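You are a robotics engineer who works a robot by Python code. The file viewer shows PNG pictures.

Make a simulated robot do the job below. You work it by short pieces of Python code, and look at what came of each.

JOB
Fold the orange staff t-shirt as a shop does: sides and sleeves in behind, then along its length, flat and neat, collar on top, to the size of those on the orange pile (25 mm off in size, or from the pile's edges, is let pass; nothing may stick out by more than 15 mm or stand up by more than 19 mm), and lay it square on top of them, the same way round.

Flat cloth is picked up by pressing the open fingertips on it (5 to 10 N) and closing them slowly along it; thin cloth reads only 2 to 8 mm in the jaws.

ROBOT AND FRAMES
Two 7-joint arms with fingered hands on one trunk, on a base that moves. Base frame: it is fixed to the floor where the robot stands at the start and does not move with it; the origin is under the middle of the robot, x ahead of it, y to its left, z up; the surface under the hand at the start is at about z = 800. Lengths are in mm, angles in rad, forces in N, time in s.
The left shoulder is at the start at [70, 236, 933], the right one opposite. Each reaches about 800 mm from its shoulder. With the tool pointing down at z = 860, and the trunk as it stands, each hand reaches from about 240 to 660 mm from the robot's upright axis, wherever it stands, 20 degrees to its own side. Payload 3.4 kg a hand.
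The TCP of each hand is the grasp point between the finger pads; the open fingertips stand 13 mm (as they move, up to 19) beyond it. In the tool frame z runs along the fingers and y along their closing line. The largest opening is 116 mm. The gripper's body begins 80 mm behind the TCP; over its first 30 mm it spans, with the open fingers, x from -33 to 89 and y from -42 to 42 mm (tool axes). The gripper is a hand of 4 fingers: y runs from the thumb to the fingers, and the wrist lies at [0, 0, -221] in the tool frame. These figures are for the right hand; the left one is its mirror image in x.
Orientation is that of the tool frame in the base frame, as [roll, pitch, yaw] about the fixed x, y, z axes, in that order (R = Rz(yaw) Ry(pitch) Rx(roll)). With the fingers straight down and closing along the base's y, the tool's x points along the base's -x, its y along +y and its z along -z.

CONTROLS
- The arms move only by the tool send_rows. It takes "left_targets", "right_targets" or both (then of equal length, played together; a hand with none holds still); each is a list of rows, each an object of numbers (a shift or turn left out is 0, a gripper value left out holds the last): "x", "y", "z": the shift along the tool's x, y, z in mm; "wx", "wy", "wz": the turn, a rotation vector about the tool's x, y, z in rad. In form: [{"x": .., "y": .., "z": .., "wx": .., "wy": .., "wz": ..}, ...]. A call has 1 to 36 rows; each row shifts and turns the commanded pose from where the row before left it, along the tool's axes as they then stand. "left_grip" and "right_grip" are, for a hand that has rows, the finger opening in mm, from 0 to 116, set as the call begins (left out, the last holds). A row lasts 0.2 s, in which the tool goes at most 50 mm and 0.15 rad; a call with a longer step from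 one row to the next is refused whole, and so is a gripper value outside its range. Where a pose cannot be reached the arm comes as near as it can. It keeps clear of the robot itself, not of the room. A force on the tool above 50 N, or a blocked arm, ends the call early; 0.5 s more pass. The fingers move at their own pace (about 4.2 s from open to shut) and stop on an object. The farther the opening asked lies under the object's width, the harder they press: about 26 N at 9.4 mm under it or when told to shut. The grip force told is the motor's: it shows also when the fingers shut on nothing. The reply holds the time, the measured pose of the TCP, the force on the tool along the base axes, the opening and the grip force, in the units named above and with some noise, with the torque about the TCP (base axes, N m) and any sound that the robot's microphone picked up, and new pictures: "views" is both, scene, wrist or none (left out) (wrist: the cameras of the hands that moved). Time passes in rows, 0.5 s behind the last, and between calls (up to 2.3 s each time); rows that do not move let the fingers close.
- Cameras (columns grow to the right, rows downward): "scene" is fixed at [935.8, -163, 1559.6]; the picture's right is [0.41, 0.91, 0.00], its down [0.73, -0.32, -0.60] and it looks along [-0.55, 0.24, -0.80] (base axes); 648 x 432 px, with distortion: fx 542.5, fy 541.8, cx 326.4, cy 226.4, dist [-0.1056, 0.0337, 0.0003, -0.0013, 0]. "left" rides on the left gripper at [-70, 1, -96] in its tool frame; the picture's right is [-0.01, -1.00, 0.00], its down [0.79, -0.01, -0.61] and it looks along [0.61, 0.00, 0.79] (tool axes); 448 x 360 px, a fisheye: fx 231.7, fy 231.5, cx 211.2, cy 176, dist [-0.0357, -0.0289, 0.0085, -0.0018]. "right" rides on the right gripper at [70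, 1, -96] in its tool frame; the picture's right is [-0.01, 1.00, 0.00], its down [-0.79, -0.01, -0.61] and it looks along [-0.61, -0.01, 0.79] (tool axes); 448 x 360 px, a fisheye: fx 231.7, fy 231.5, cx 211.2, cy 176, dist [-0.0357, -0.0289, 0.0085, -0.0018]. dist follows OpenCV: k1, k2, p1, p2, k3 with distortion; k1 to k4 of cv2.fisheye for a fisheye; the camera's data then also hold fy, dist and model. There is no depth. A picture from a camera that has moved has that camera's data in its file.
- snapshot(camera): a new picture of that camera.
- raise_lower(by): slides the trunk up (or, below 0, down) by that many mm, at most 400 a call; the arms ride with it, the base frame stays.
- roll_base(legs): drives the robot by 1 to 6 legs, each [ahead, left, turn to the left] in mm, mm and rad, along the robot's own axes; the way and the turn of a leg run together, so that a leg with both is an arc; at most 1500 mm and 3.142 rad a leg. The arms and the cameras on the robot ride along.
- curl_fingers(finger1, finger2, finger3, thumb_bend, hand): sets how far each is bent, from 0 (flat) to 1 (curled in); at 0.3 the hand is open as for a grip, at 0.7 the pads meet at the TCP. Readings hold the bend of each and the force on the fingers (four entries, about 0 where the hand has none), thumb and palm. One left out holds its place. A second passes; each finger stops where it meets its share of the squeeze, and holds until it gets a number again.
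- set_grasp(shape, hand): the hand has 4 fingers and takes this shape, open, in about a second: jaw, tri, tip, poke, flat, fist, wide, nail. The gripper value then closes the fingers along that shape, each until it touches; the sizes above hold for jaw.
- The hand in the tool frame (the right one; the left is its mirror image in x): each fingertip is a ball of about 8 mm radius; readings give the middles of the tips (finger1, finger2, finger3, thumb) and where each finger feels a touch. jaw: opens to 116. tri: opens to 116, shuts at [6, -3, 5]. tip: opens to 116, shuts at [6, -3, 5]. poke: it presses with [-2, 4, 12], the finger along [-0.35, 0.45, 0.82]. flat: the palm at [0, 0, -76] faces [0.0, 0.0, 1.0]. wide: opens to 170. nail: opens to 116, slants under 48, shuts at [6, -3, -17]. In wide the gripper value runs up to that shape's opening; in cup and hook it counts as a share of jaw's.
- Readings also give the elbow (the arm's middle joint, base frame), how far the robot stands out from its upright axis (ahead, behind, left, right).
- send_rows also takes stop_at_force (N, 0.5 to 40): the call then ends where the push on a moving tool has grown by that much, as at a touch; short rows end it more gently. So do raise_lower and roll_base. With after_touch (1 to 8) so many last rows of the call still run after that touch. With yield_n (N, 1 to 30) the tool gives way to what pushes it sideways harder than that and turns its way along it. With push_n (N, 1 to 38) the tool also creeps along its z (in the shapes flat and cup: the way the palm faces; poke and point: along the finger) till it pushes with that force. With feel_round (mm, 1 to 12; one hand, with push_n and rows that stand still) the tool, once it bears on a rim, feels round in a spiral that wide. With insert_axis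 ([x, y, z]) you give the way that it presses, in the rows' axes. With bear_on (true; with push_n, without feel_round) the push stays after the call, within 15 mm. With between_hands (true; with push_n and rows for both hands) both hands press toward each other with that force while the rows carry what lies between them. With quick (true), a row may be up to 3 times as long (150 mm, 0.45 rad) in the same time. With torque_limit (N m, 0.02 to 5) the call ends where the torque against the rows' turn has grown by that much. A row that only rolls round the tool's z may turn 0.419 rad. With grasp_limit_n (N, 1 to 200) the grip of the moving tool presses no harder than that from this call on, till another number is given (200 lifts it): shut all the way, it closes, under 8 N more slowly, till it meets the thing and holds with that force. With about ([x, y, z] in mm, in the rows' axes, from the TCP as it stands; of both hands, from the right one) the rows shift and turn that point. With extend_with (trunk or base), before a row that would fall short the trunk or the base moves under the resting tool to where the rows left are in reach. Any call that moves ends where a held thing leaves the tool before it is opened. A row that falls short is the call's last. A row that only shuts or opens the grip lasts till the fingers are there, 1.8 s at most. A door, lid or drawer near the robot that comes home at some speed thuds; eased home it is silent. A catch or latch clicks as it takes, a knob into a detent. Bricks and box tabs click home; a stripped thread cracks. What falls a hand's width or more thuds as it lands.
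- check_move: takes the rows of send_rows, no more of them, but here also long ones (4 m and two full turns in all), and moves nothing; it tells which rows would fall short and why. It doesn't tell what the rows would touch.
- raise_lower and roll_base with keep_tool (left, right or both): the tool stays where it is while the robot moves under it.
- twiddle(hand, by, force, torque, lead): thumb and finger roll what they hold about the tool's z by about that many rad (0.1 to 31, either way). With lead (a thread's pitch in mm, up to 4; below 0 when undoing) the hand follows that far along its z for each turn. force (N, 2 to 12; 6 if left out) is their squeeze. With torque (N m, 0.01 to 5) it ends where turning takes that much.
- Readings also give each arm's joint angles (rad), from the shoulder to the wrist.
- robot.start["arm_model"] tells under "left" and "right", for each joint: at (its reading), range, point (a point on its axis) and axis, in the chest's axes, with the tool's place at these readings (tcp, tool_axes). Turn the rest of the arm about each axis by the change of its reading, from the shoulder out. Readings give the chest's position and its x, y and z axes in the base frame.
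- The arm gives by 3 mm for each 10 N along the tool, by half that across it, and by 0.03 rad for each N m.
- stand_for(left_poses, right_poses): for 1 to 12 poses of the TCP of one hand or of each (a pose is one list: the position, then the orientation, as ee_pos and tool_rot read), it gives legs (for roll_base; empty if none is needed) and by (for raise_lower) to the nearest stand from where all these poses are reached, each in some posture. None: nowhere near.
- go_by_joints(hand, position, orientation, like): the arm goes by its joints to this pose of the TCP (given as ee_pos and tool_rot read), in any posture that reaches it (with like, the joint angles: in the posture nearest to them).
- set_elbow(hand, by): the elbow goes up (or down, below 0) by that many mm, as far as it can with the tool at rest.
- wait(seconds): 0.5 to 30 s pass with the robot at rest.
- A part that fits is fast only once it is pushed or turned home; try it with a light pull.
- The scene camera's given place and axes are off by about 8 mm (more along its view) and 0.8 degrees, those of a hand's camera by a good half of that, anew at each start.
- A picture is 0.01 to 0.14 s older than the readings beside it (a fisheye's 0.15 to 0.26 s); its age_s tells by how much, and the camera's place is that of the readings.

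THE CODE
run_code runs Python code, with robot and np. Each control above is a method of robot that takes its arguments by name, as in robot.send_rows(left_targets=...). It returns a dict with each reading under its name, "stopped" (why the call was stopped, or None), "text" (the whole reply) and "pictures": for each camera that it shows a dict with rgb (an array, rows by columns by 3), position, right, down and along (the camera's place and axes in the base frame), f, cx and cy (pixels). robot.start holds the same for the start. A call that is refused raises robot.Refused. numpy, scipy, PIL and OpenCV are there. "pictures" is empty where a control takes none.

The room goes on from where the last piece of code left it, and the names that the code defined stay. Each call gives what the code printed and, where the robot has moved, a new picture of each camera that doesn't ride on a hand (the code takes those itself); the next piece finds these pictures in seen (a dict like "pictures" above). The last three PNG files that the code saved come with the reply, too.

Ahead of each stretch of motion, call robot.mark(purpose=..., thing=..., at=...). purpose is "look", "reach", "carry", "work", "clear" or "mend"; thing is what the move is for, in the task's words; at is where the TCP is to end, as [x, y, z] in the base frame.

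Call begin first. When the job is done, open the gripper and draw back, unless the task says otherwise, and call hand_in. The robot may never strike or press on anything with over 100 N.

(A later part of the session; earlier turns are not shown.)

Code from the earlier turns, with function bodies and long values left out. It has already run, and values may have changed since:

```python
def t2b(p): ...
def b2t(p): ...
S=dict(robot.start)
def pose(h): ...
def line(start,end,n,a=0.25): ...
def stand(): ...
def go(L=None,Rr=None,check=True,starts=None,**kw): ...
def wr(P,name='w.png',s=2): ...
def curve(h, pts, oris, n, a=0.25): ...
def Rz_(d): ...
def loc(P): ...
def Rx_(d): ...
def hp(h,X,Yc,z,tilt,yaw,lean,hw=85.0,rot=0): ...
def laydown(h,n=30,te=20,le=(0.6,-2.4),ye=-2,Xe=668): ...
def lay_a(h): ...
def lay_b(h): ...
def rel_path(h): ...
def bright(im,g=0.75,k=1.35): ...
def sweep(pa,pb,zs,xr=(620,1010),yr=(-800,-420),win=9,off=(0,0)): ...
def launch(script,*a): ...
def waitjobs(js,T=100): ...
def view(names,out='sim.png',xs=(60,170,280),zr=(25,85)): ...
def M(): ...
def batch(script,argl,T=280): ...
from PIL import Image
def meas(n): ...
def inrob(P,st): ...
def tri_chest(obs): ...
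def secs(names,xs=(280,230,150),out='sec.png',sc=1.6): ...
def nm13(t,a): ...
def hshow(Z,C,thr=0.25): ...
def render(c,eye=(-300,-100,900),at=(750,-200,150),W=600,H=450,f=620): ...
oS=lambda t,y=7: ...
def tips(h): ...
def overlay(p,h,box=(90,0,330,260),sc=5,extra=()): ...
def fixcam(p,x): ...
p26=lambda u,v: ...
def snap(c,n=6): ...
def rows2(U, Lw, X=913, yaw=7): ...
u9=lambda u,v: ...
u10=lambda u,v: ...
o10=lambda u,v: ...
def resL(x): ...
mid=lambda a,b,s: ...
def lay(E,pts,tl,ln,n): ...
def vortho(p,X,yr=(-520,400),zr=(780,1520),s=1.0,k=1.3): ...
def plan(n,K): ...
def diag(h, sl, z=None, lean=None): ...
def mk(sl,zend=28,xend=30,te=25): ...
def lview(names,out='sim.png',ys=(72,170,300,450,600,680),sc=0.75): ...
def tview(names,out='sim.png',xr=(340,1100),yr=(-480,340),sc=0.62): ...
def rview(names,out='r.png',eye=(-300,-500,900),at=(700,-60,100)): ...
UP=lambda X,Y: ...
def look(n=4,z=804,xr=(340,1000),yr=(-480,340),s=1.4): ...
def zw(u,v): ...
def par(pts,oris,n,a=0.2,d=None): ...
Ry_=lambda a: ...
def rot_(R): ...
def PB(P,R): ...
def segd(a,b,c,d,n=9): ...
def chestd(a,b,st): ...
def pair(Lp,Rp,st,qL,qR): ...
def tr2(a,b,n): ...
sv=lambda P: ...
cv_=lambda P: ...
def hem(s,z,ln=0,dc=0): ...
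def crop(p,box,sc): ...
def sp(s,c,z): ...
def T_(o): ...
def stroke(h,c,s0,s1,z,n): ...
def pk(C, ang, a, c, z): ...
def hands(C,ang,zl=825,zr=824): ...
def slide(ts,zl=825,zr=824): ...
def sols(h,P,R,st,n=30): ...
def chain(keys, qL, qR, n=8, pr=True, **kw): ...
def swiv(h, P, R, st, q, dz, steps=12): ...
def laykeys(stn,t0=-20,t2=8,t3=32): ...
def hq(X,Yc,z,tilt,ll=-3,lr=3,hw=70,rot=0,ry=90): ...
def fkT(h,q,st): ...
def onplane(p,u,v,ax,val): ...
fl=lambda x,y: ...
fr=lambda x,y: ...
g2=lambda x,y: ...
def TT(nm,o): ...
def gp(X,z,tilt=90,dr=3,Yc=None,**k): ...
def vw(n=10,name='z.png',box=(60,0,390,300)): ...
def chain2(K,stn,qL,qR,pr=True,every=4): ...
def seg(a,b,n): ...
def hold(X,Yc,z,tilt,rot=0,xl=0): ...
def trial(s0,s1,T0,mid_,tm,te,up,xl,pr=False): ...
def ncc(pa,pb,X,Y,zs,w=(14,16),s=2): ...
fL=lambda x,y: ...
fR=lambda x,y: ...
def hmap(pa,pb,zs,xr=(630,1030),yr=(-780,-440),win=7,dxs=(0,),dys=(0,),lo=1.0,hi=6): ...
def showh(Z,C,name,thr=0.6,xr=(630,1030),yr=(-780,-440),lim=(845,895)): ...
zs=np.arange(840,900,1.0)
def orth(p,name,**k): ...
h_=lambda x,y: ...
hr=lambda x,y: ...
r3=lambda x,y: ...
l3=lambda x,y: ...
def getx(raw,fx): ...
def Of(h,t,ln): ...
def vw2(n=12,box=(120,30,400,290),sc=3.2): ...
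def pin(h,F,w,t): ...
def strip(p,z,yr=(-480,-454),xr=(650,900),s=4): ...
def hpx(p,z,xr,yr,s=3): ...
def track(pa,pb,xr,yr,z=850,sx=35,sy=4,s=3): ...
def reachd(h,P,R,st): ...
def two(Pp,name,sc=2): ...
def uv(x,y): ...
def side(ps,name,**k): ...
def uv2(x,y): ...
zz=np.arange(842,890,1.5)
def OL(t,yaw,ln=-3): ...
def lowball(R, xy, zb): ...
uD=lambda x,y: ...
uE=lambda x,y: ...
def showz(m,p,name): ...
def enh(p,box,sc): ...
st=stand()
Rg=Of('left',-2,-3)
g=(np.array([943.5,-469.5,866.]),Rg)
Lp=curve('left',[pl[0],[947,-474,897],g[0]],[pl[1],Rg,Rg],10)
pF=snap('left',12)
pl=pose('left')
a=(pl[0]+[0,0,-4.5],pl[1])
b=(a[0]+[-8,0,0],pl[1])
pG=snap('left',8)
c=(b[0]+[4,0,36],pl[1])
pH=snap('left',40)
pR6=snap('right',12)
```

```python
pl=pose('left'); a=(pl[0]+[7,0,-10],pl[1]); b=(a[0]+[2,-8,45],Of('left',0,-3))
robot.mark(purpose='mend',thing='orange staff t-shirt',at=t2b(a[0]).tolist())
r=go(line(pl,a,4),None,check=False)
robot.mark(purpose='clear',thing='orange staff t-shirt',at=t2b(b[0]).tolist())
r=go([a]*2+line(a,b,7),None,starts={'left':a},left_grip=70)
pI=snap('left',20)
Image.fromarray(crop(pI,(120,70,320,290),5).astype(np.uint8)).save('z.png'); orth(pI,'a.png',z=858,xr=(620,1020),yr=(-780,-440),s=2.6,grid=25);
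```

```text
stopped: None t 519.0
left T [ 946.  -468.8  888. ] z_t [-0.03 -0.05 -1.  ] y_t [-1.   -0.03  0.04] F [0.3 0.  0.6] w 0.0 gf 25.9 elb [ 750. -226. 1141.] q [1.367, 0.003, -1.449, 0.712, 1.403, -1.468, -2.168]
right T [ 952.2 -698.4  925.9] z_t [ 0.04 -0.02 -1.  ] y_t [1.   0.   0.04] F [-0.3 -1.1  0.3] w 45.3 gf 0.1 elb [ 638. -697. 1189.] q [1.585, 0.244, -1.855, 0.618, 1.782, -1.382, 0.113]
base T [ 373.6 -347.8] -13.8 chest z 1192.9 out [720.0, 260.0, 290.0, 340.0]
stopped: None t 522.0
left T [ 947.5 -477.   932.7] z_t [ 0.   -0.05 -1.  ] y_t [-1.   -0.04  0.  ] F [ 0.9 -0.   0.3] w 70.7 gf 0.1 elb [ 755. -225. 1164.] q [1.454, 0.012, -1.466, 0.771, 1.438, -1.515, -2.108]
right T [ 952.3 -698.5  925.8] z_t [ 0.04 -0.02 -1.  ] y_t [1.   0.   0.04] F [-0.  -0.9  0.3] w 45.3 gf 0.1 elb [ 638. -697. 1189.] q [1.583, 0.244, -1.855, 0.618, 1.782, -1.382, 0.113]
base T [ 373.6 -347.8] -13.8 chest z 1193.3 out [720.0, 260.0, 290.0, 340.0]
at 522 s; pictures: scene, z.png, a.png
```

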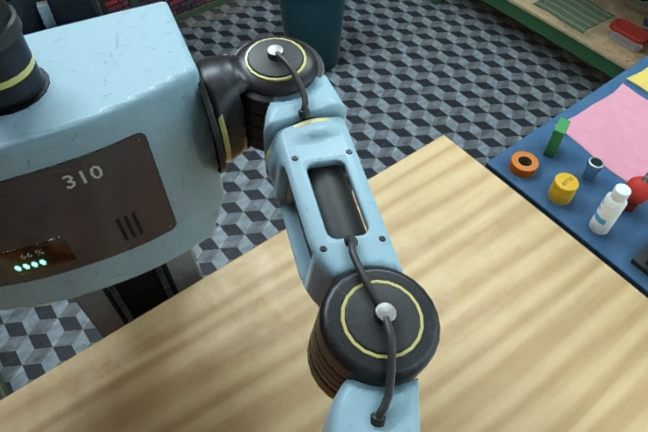

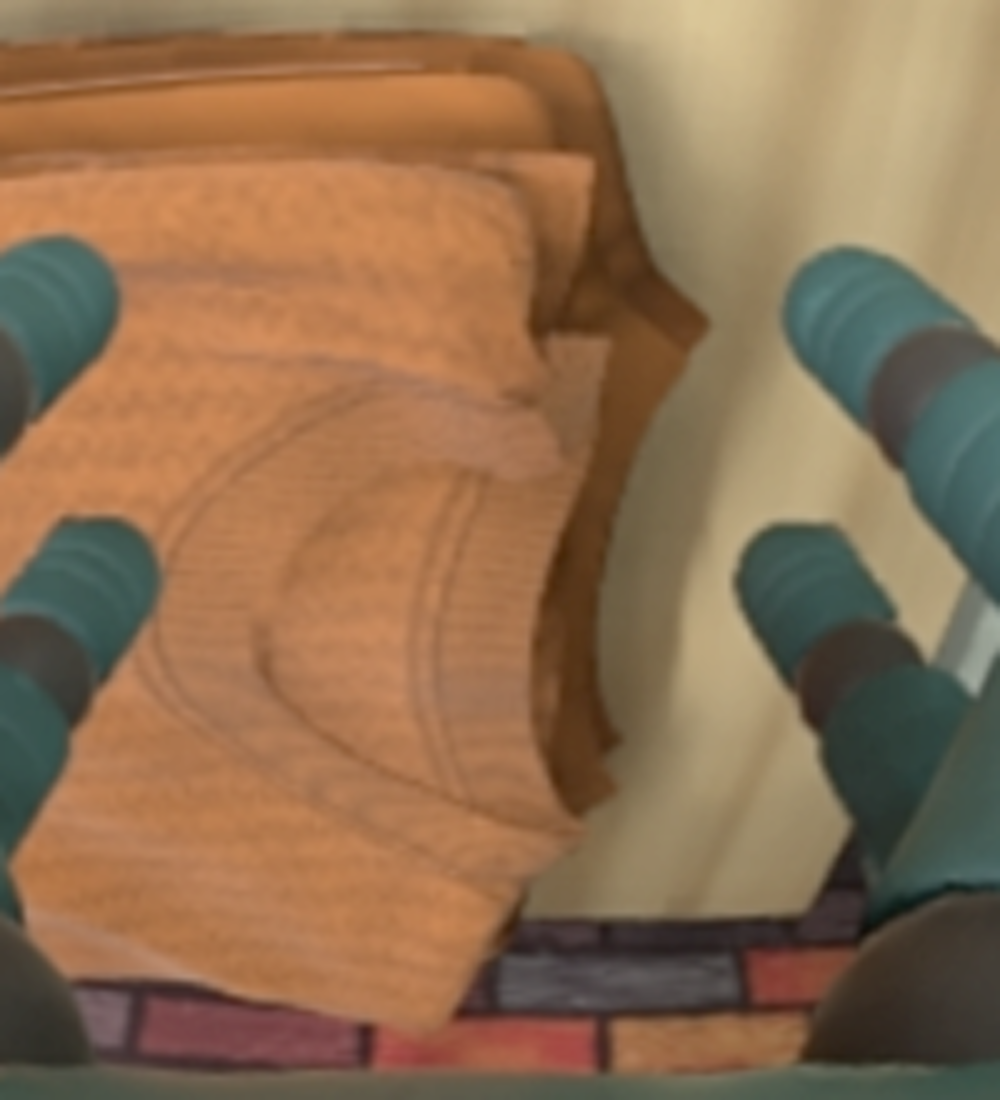

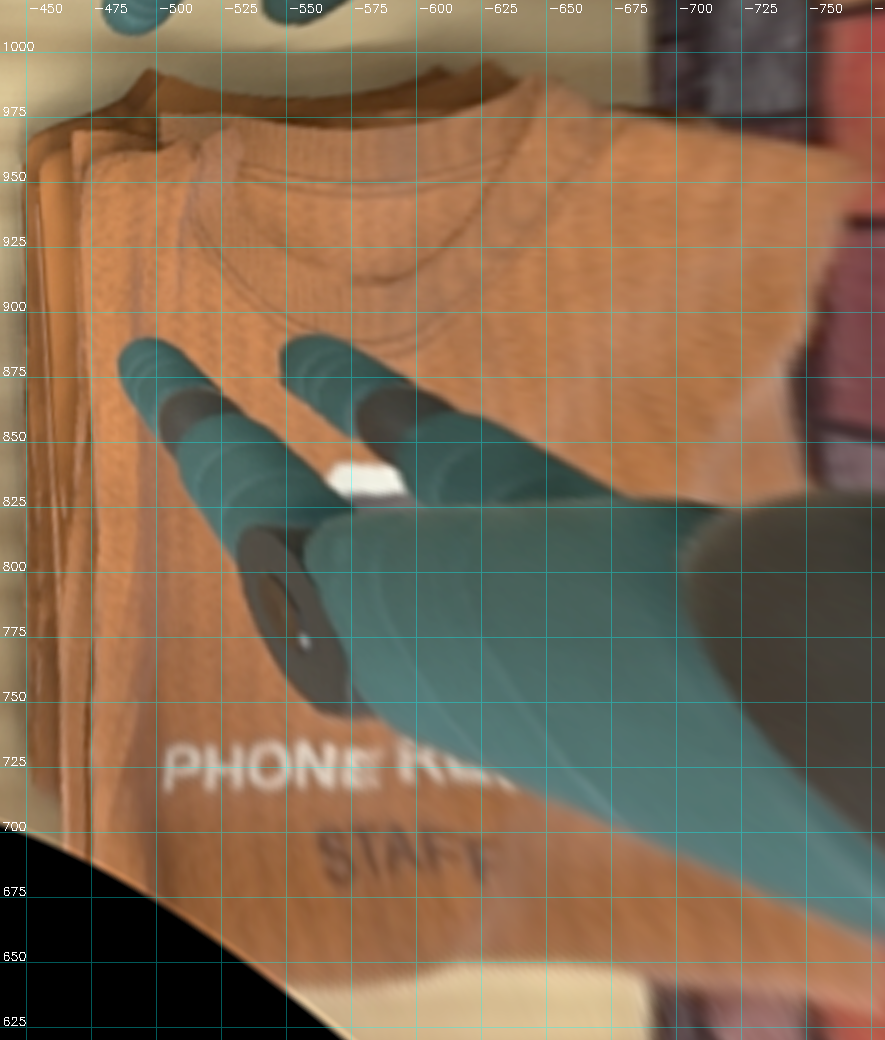

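```python
pl=pose('left'); st=stand()
a=(np.array([985,-528,908.]),Of('left',12,-10))
print(round(reachd('left',*a,st)))
robot.mark(purpose='mend',thing='orange staff t-shirt',at=t2b(a[0]).tolist())
r=go(line(pl,a,7),None,left_grip=50)
pJ=snap('left',24); print(tips('left').round(1), b2t(np.array(pJ['position'])).round())
Image.fromarray(np.hstack([crop(pI,(180,110,270,200),10),crop(pJ,(160,65,250,155),10)]).astype(np.uint8)).save('z.png')
side([pI,pJ],'a.png',z=860,xr=(890,1010),yr=(-580,-450),s=7,grid=20)
m=hmap(pI,pJ,zz,xr=(860,1010),yr=(-620,-440),win=3,lo=0.7,hi=4); showz(m,pJ,'b.png')
```

```text
568
stopped: None t 523.8
left T [ 985.4 -528.5  907.7] z_t [ 0.21 -0.17 -0.96] y_t [-0.98 -0.04 -0.2 ] F [1.1 0.6 0.2] w 50.2 gf 0.1 elb [ 740. -257. 1152.] q [1.405, -0.113, -1.487, 0.607, 1.312, -1.229, -2.14]
right T [ 952.2 -698.6  925.8] z_t [ 0.04 -0.02 -1.  ] y_t [1.   0.   0.04] F [-0.6 -1.1  0.2] w 45.3 gf 0.0 elb [ 638. -697. 1189.] q [1.583, 0.244, -1.855, 0.618, 1.782, -1.382, 0.113]
base T [ 373.6 -347.8] -13.8 chest z 1193.3 out [720.0, 260.0, 290.0, 340.0]
[[ 953.5 -511.7  892. ]
 [ 954.3 -549.   899.1]
 [1018.8 -546.3  912.5]
 [1018.2 -510.3  906.3]] [ 963. -442.  995.]
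at 524 s; pictures: scene, z.png, a.png, b.png
```

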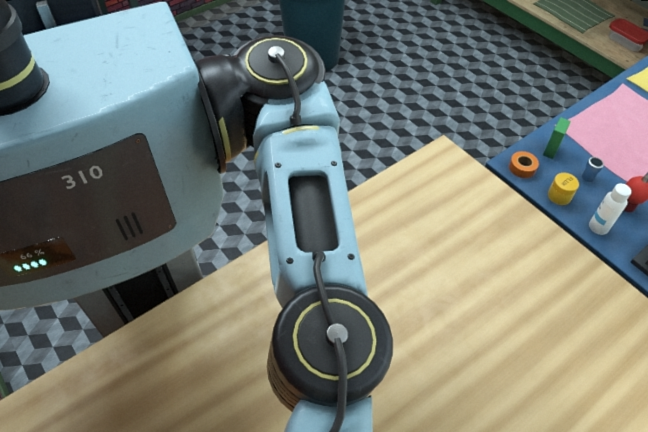

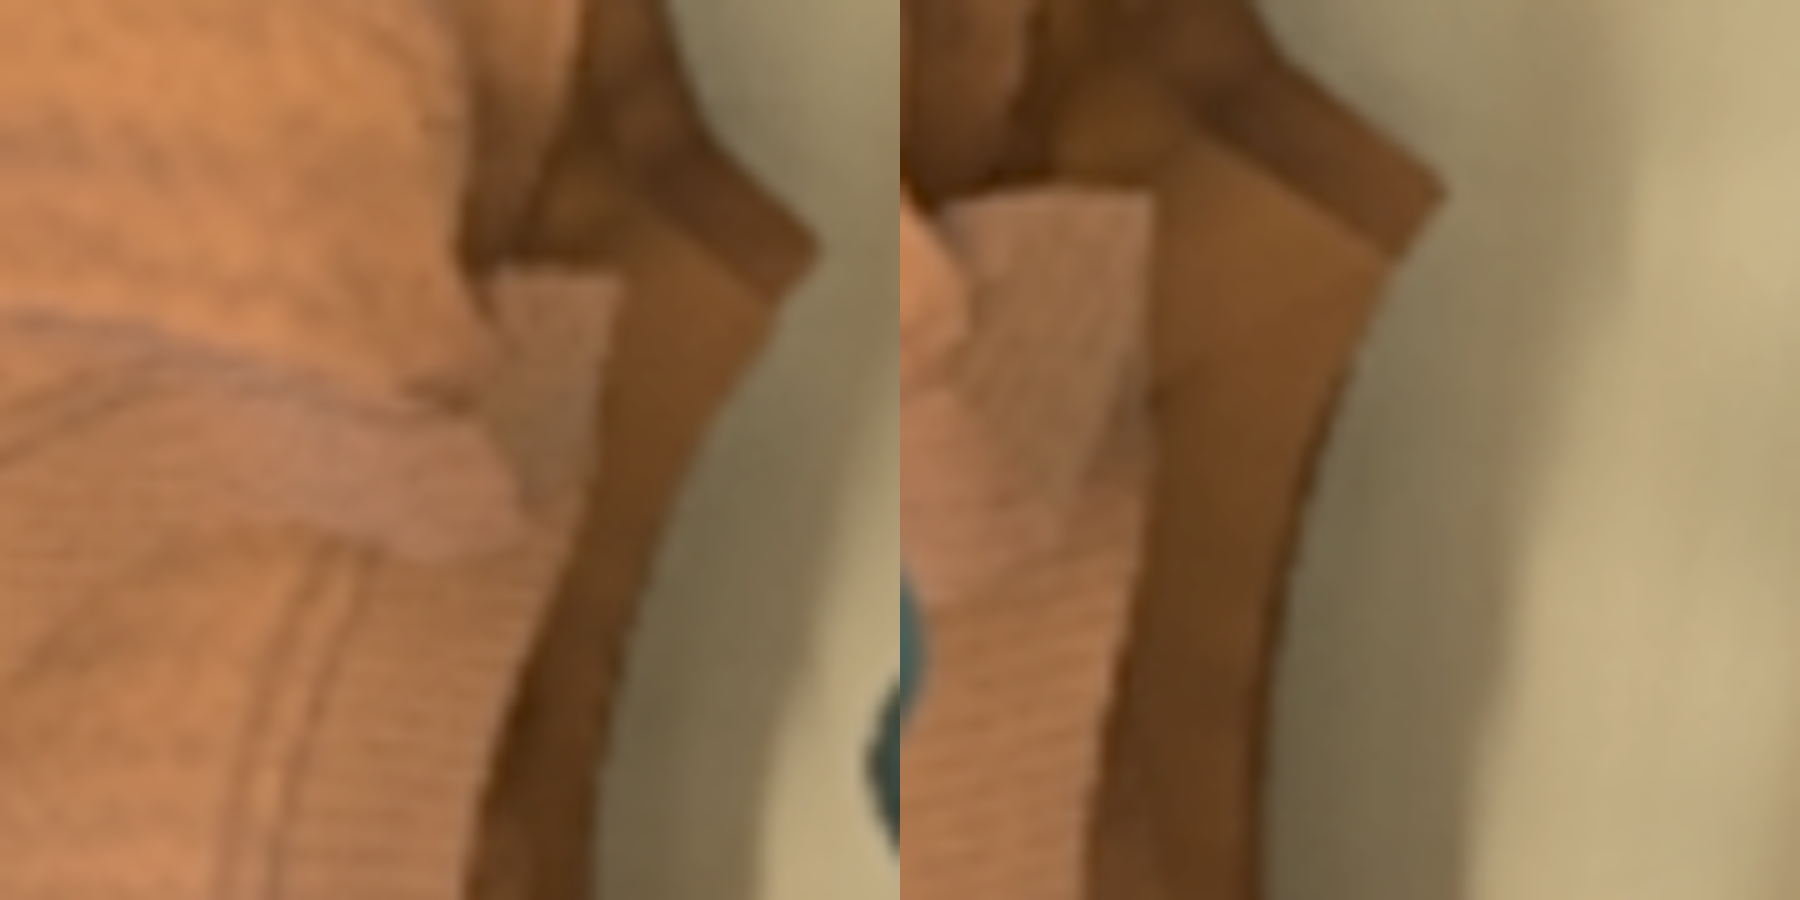

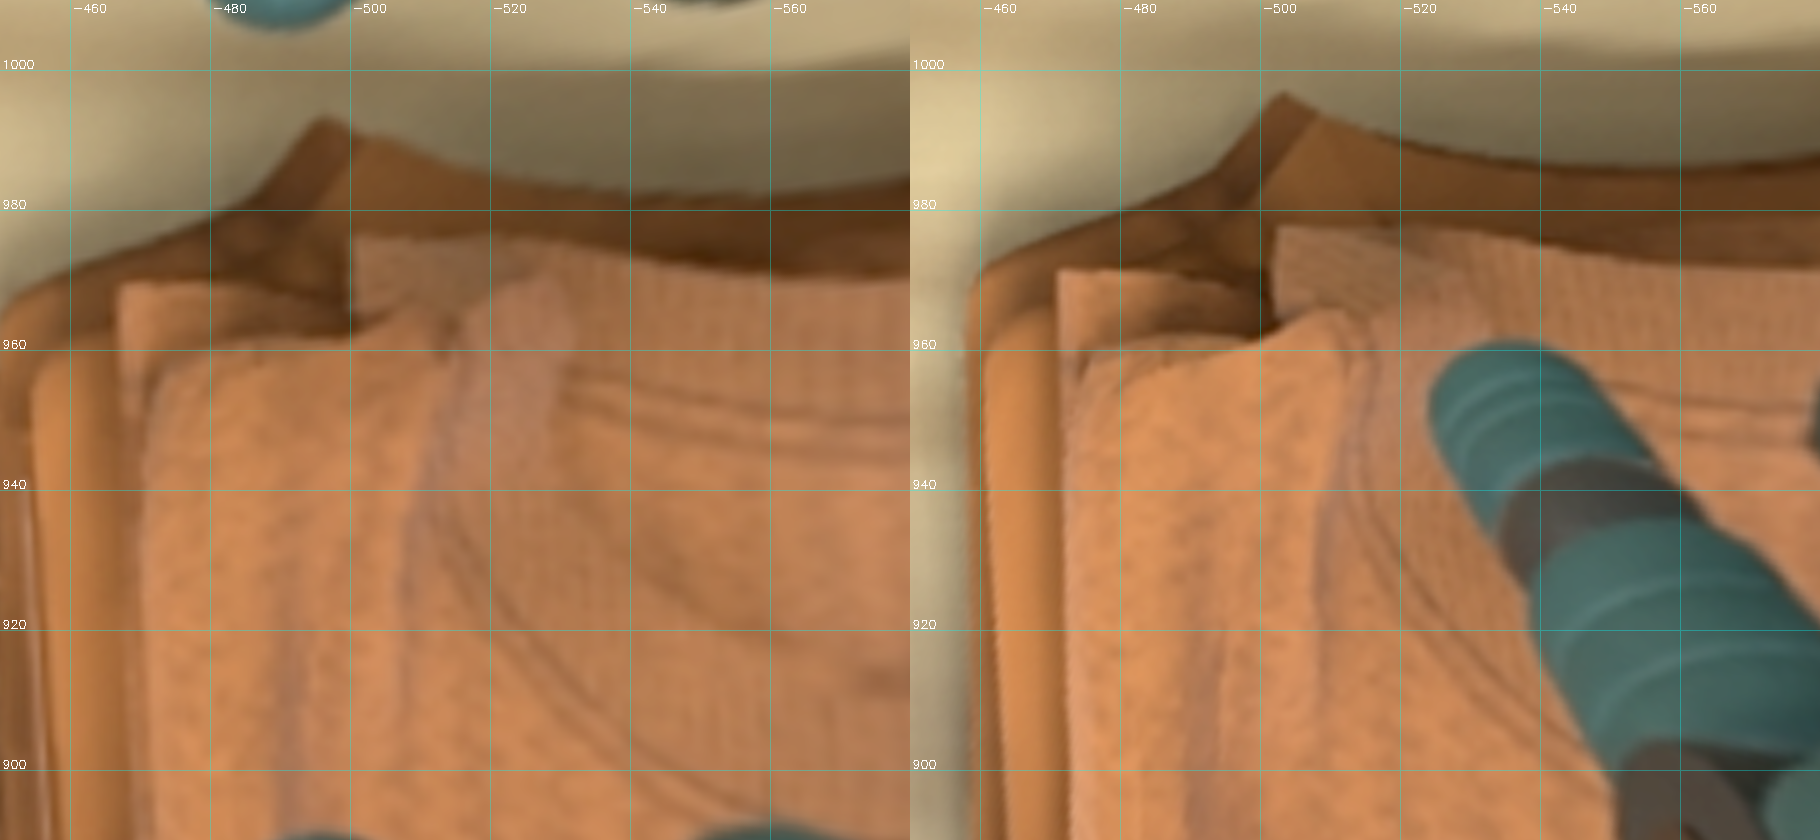

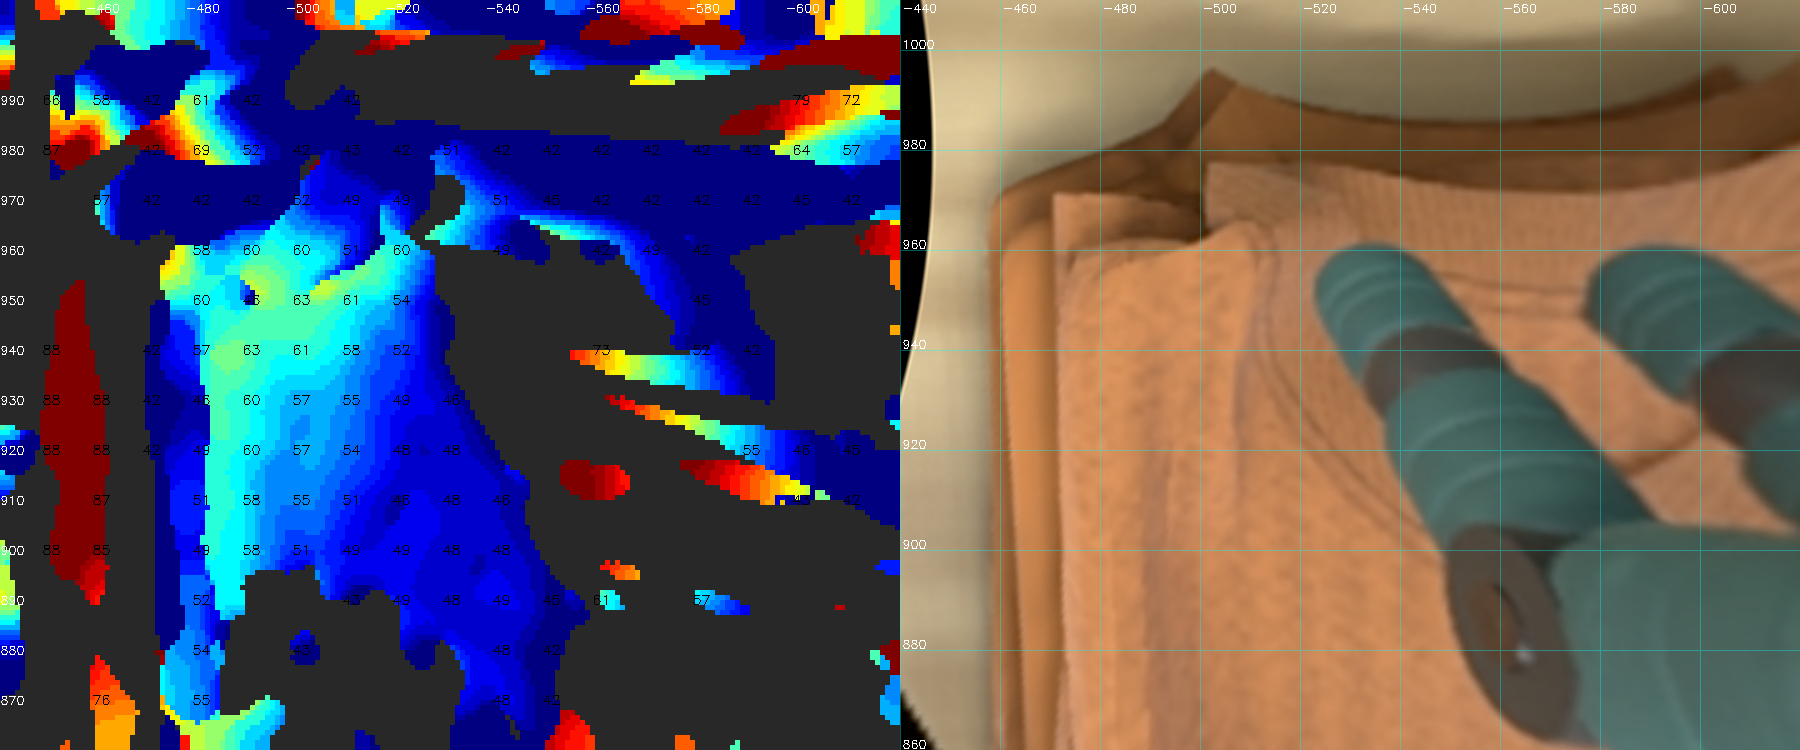

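```python
pl=pose('left')
p1=pl[0]+[7,2,-14]; p2=pl[0]+[3,2.5,-33]
robot.mark(purpose='work',thing='orange staff t-shirt',at=t2b(p2).tolist())
Lp=par([pl[0],p1,p2],[pl[1]]*3,8,d=[0,.4,1])
r=go(Lp+[Lp[-1]]*2,None)
pK=snap('left',12); print(tips('left').round(1))
Image.fromarray(np.hstack([crop(pJ,(120,50,270,220),6),crop(pK,(120,50,270,220),6)]).astype(np.uint8)).save('z.png')
```

```text
stopped: None t 525.9
left T [ 989.  -525.9  874.8] z_t [ 0.21 -0.17 -0.96] y_t [-0.98 -0.04 -0.21] F [ 0.8 -0.2  0.8] w 50.2 gf 0.1 elb [ 730. -269. 1138.] q [1.349, -0.168, -1.485, 0.483, 1.297, -1.164, -2.203]
right T [ 952.1 -698.7  925.8] z_t [ 0.04 -0.02 -1.  ] y_t [1.   0.   0.04] F [ 0.  -1.2 -0.1] w 45.3 gf 0.0 elb [ 638. -697. 1189.] q [1.583, 0.244, -1.855, 0.618, 1.782, -1.382, 0.113]
base T [ 373.6 -347.8] -13.8 chest z 1193.3 out [720.0, 260.0, 300.0, 340.0]
[[ 957.2 -509.1  859. ]
 [ 958.  -546.5  866.1]
 [1022.5 -543.8  879.7]
 [1021.9 -507.8  873.5]]
at 526 s; pictures: scene, z.png
```

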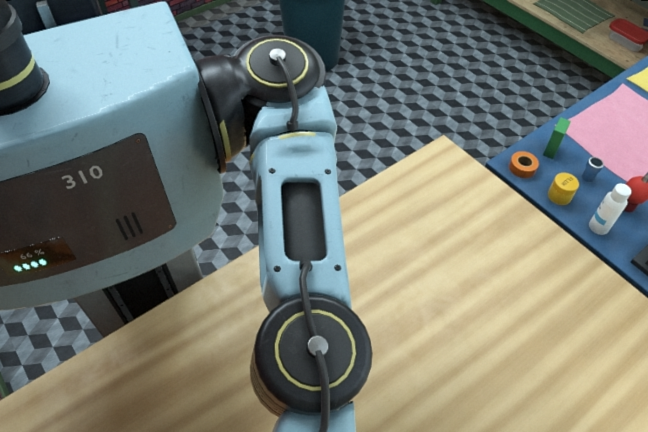

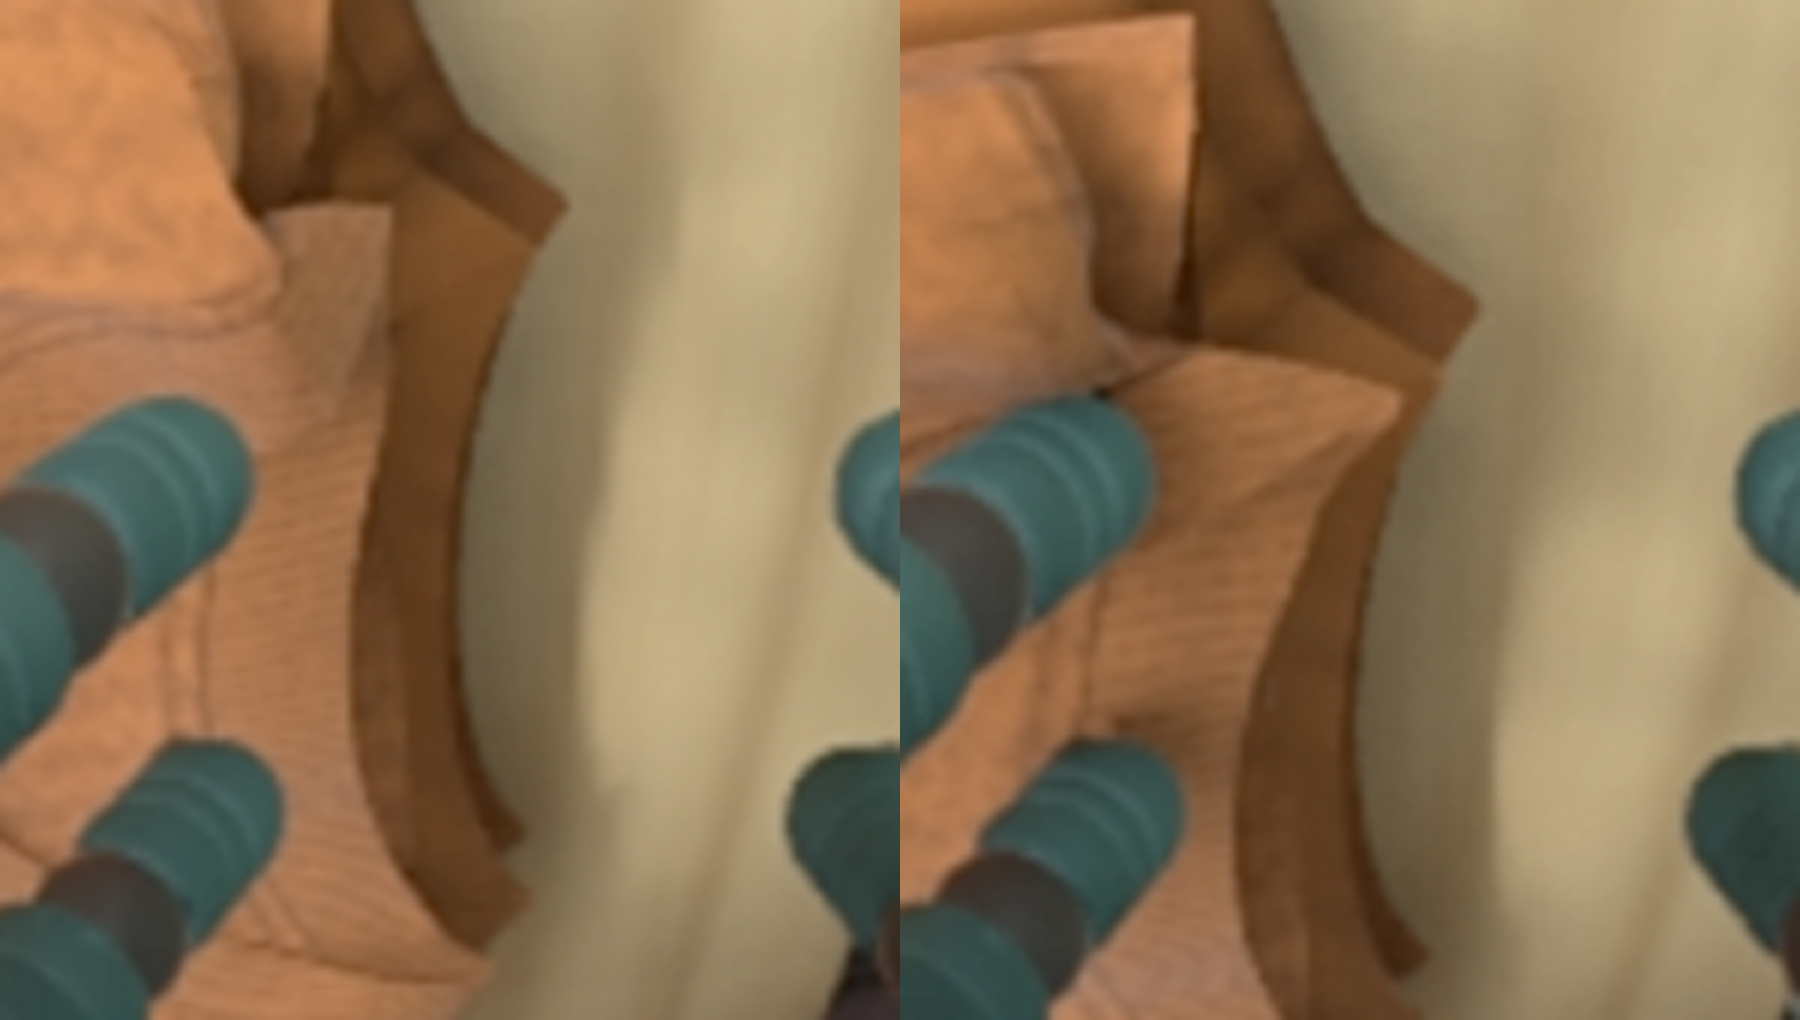

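```python
pl=pose('left'); a=(pl[0]+[0,0,-4],pl[1])
r=go(line(pl,a,2)+[a]*3,None,check=False)
b=(np.array([955,-490,940.]),Of('left',4,-4))
robot.mark(purpose='clear',thing='orange staff t-shirt',at=t2b(b[0]).tolist())
pl=pose('left')
r=go(curve('left',[pl[0],pl[0]+[-2,2,28],b[0]],[pl[1],pl[1],b[1]],9),None)
pM=snap('left',20)
Image.fromarray(crop(pM,(120,50,320,270),5).astype(np.uint8)).save('z.png'); orth(pM,'a.png',z=858,xr=(620,1020),yr=(-780,-440),s=2.6,grid=25);
```

```text
stopped: None t 527.2
left T [ 988.9 -526.2  871.5] z_t [ 0.21 -0.17 -0.96] y_t [-0.98 -0.04 -0.2 ] F [1.1 0.2 2.6] w 50.2 gf 0.1 elb [ 728. -272. 1136.] q [1.344, -0.18, -1.484, 0.459, 1.297, -1.155, -2.215]
right T [ 952.  -698.7  925.9] z_t [ 0.04 -0.02 -1.  ] y_t [1.   0.   0.04] F [-0.  -1.3  0.3] w 45.3 gf 0.1 elb [ 638. -697. 1189.] q [1.583, 0.244, -1.855, 0.616, 1.782, -1.382, 0.113]
base T [ 373.6 -347.8] -13.8 chest z 1193.3 out [720.0, 260.0, 300.0, 340.0]
stopped: None t 529.6
left T [ 954.3 -488.8  939.3] z_t [ 0.08 -0.06 -0.99] y_t [-1.   -0.03 -0.08] F [ 1.  -0.3  0. ] w 50.5 gf 0.0 elb [ 755. -225. 1168.] q [1.461, 0.01, -1.471, 0.813, 1.388, -1.468, -2.07]
right T [ 952.3 -698.5  925.8] z_t [ 0.04 -0.02 -1.  ] y_t [1.   0.   0.04] F [-0.3 -1.2 -0.1] w 45.3 gf 0.0 elb [ 638. -697. 1189.] q [1.581, 0.244, -1.857, 0.616, 1.782, -1.381, 0.113]
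base T [ 373.6 -347.8] -13.8 chest z 1194.6 out [720.0, 260.0, 290.0, 340.0]
at 530 s; pictures: scene, z.png, a.png
```

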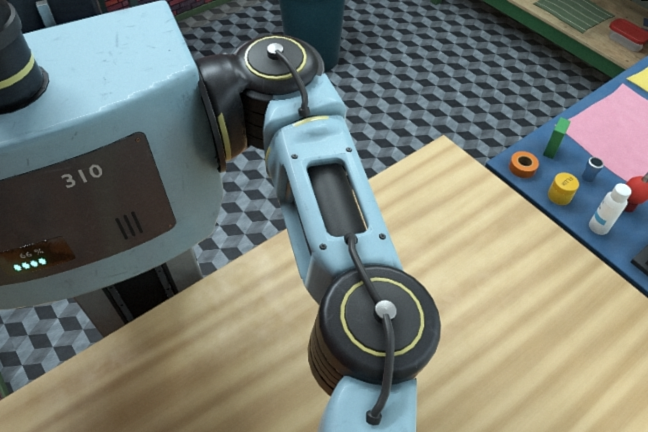

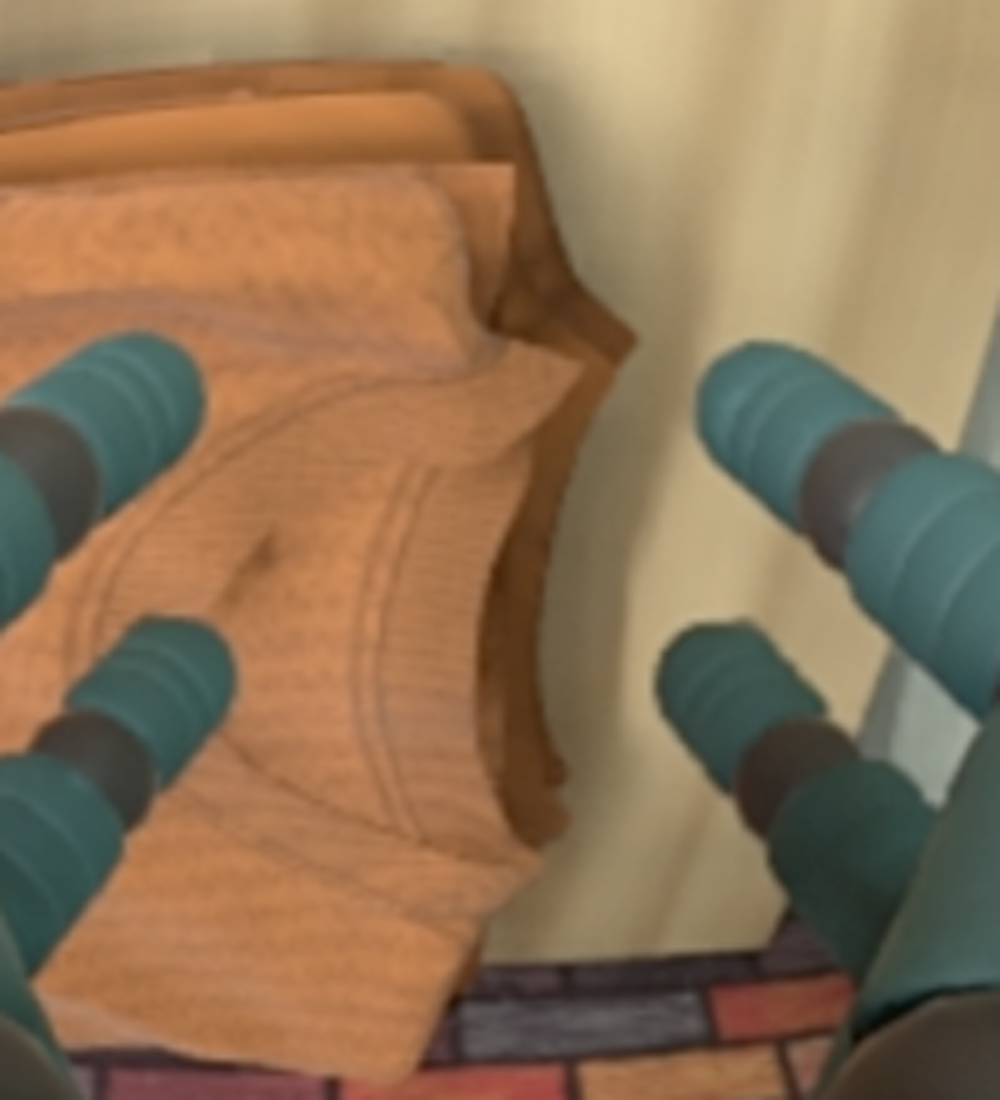

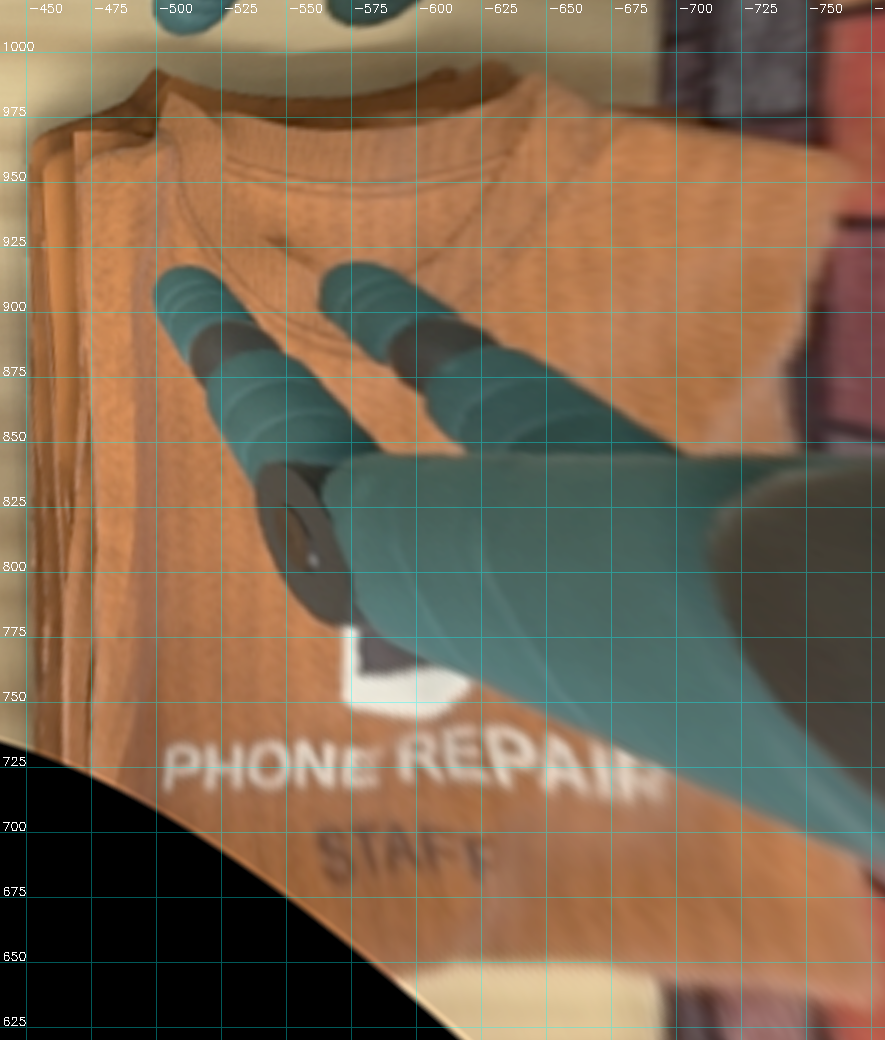

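```python
pR7=snap('right',24); pM=snap('left',24)
m=hmap(pM,pR7,zs,win=5); showh(m[3],m[4],'a.png',thr=0.55)
orth(pR7,'b.png',z=862,xr=(700,1020),yr=(-790,-560),s=3.2,grid=25)
Image.fromarray(enh(pR7,(0,0,330,260),4)).save('z.png')
```

```text
at 530 s; pictures: a.png, b.png, z.png
```

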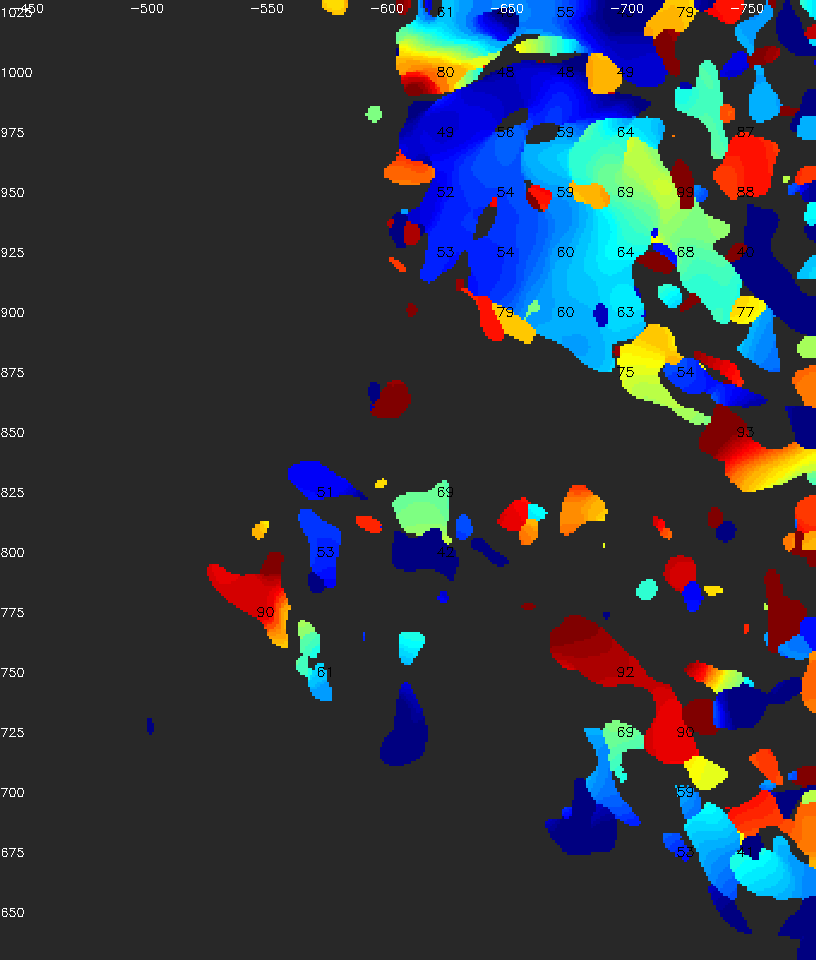

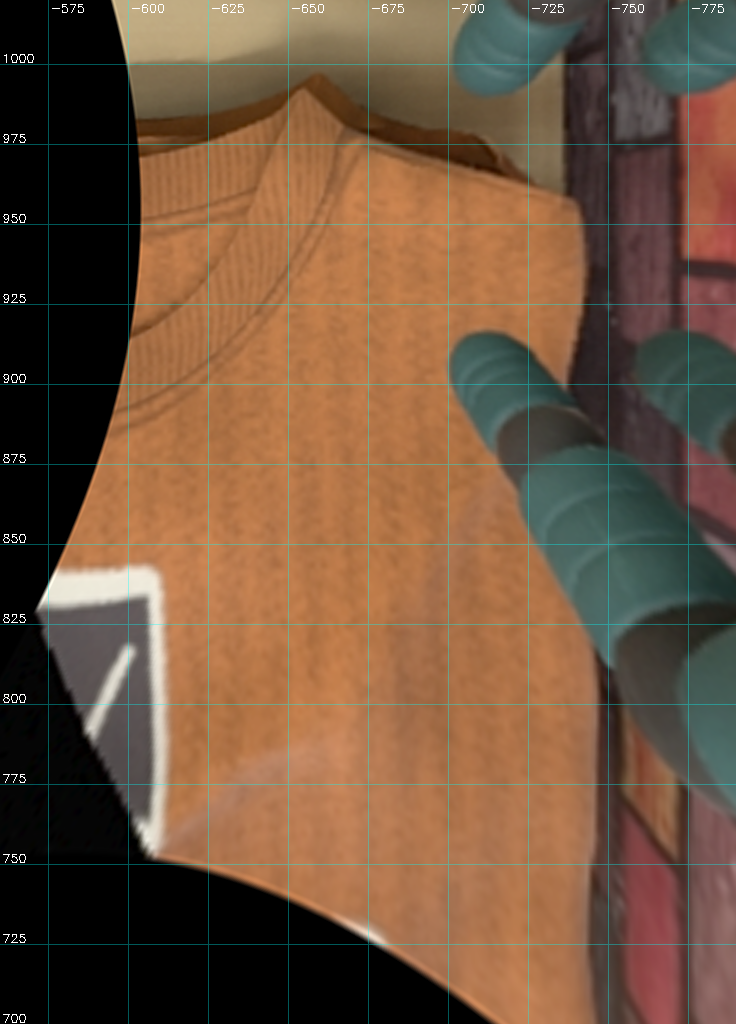

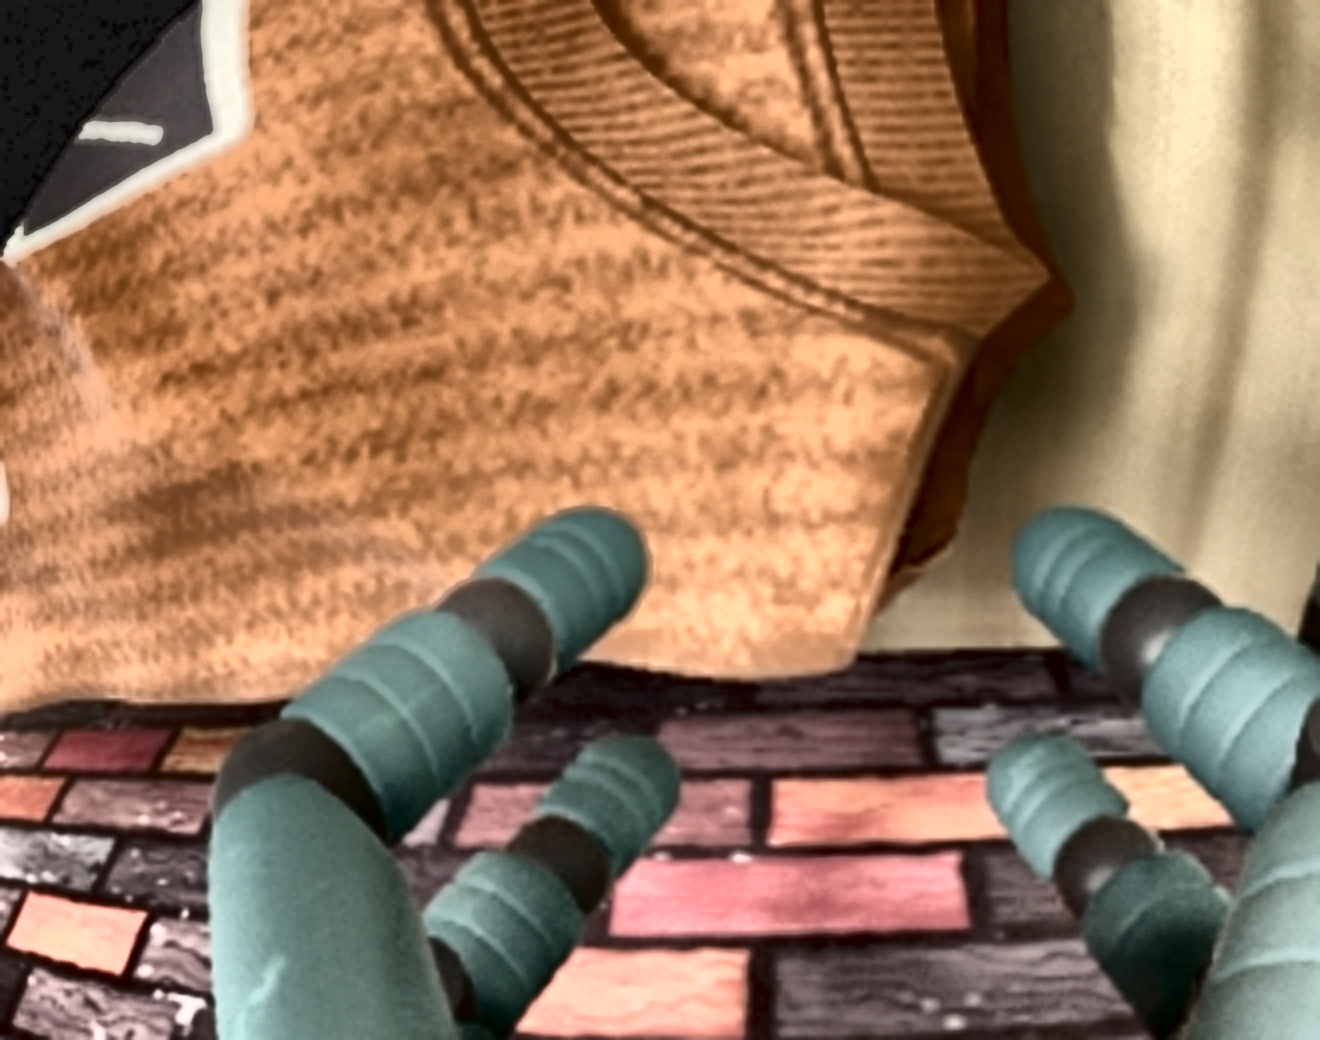

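```python
pr=pose('right'); st=stand()
g=(np.array([938,-700,863.]),Rz_(-8)@Of('right',0,0))
Rp=line(pr,g,9); print(round(reachd('right',*g,st)),pair([pose('left')]*9,Rp,st,np.array(S['left_joint angles']),np.array(S['right_joint angles']))[2:])
robot.mark(purpose='work',thing='orange staff t-shirt',at=t2b(g[0]).tolist())
r=go(None,Rp+[g]*2,right_grip=14)
pN=snap('right',8); print(tips('right').round(1))
Image.fromarray(np.hstack([crop(pN,(120,40,300,260),4.5),crop(snap('left',8),(150,170,290,290),8.25)]).astype(np.uint8)).save('z.png')
```

```text
570 (0, 0, 210, 110, array([ 759., -227., 1167.]), array([ 642., -695., 1157.]))
stopped: None t 532.0
left T [ 954.2 -488.8  939.6] z_t [ 0.08 -0.06 -0.99] y_t [-1.   -0.03 -0.08] F [ 1.1 -0.6  0.2] w 50.5 gf 0.0 elb [ 754. -226. 1168.] q [1.461, 0.01, -1.471, 0.812, 1.388, -1.468, -2.07]
right T [ 938.5 -700.1  863.2] z_t [ 0. -0. -1.] y_t [ 0.99 -0.1   0.  ] F [ 0.2 -0.6  2.8] w 13.6 gf 0.1 elb [ 637. -691. 1156.] q [1.454, 0.222, -1.836, 0.539, 1.761, -1.319, 0.169]
base T [ 373.6 -347.8] -13.8 chest z 1194.7 out [690.0, 260.0, 290.0, 340.0]
[[ 955.8 -682.1  858. ]
 [ 951.  -720.1  857.5]
 [ 922.4 -717.6  858.9]
 [ 925.4 -679.8  858.7]]
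at 533 s; pictures: scene, z.png
```

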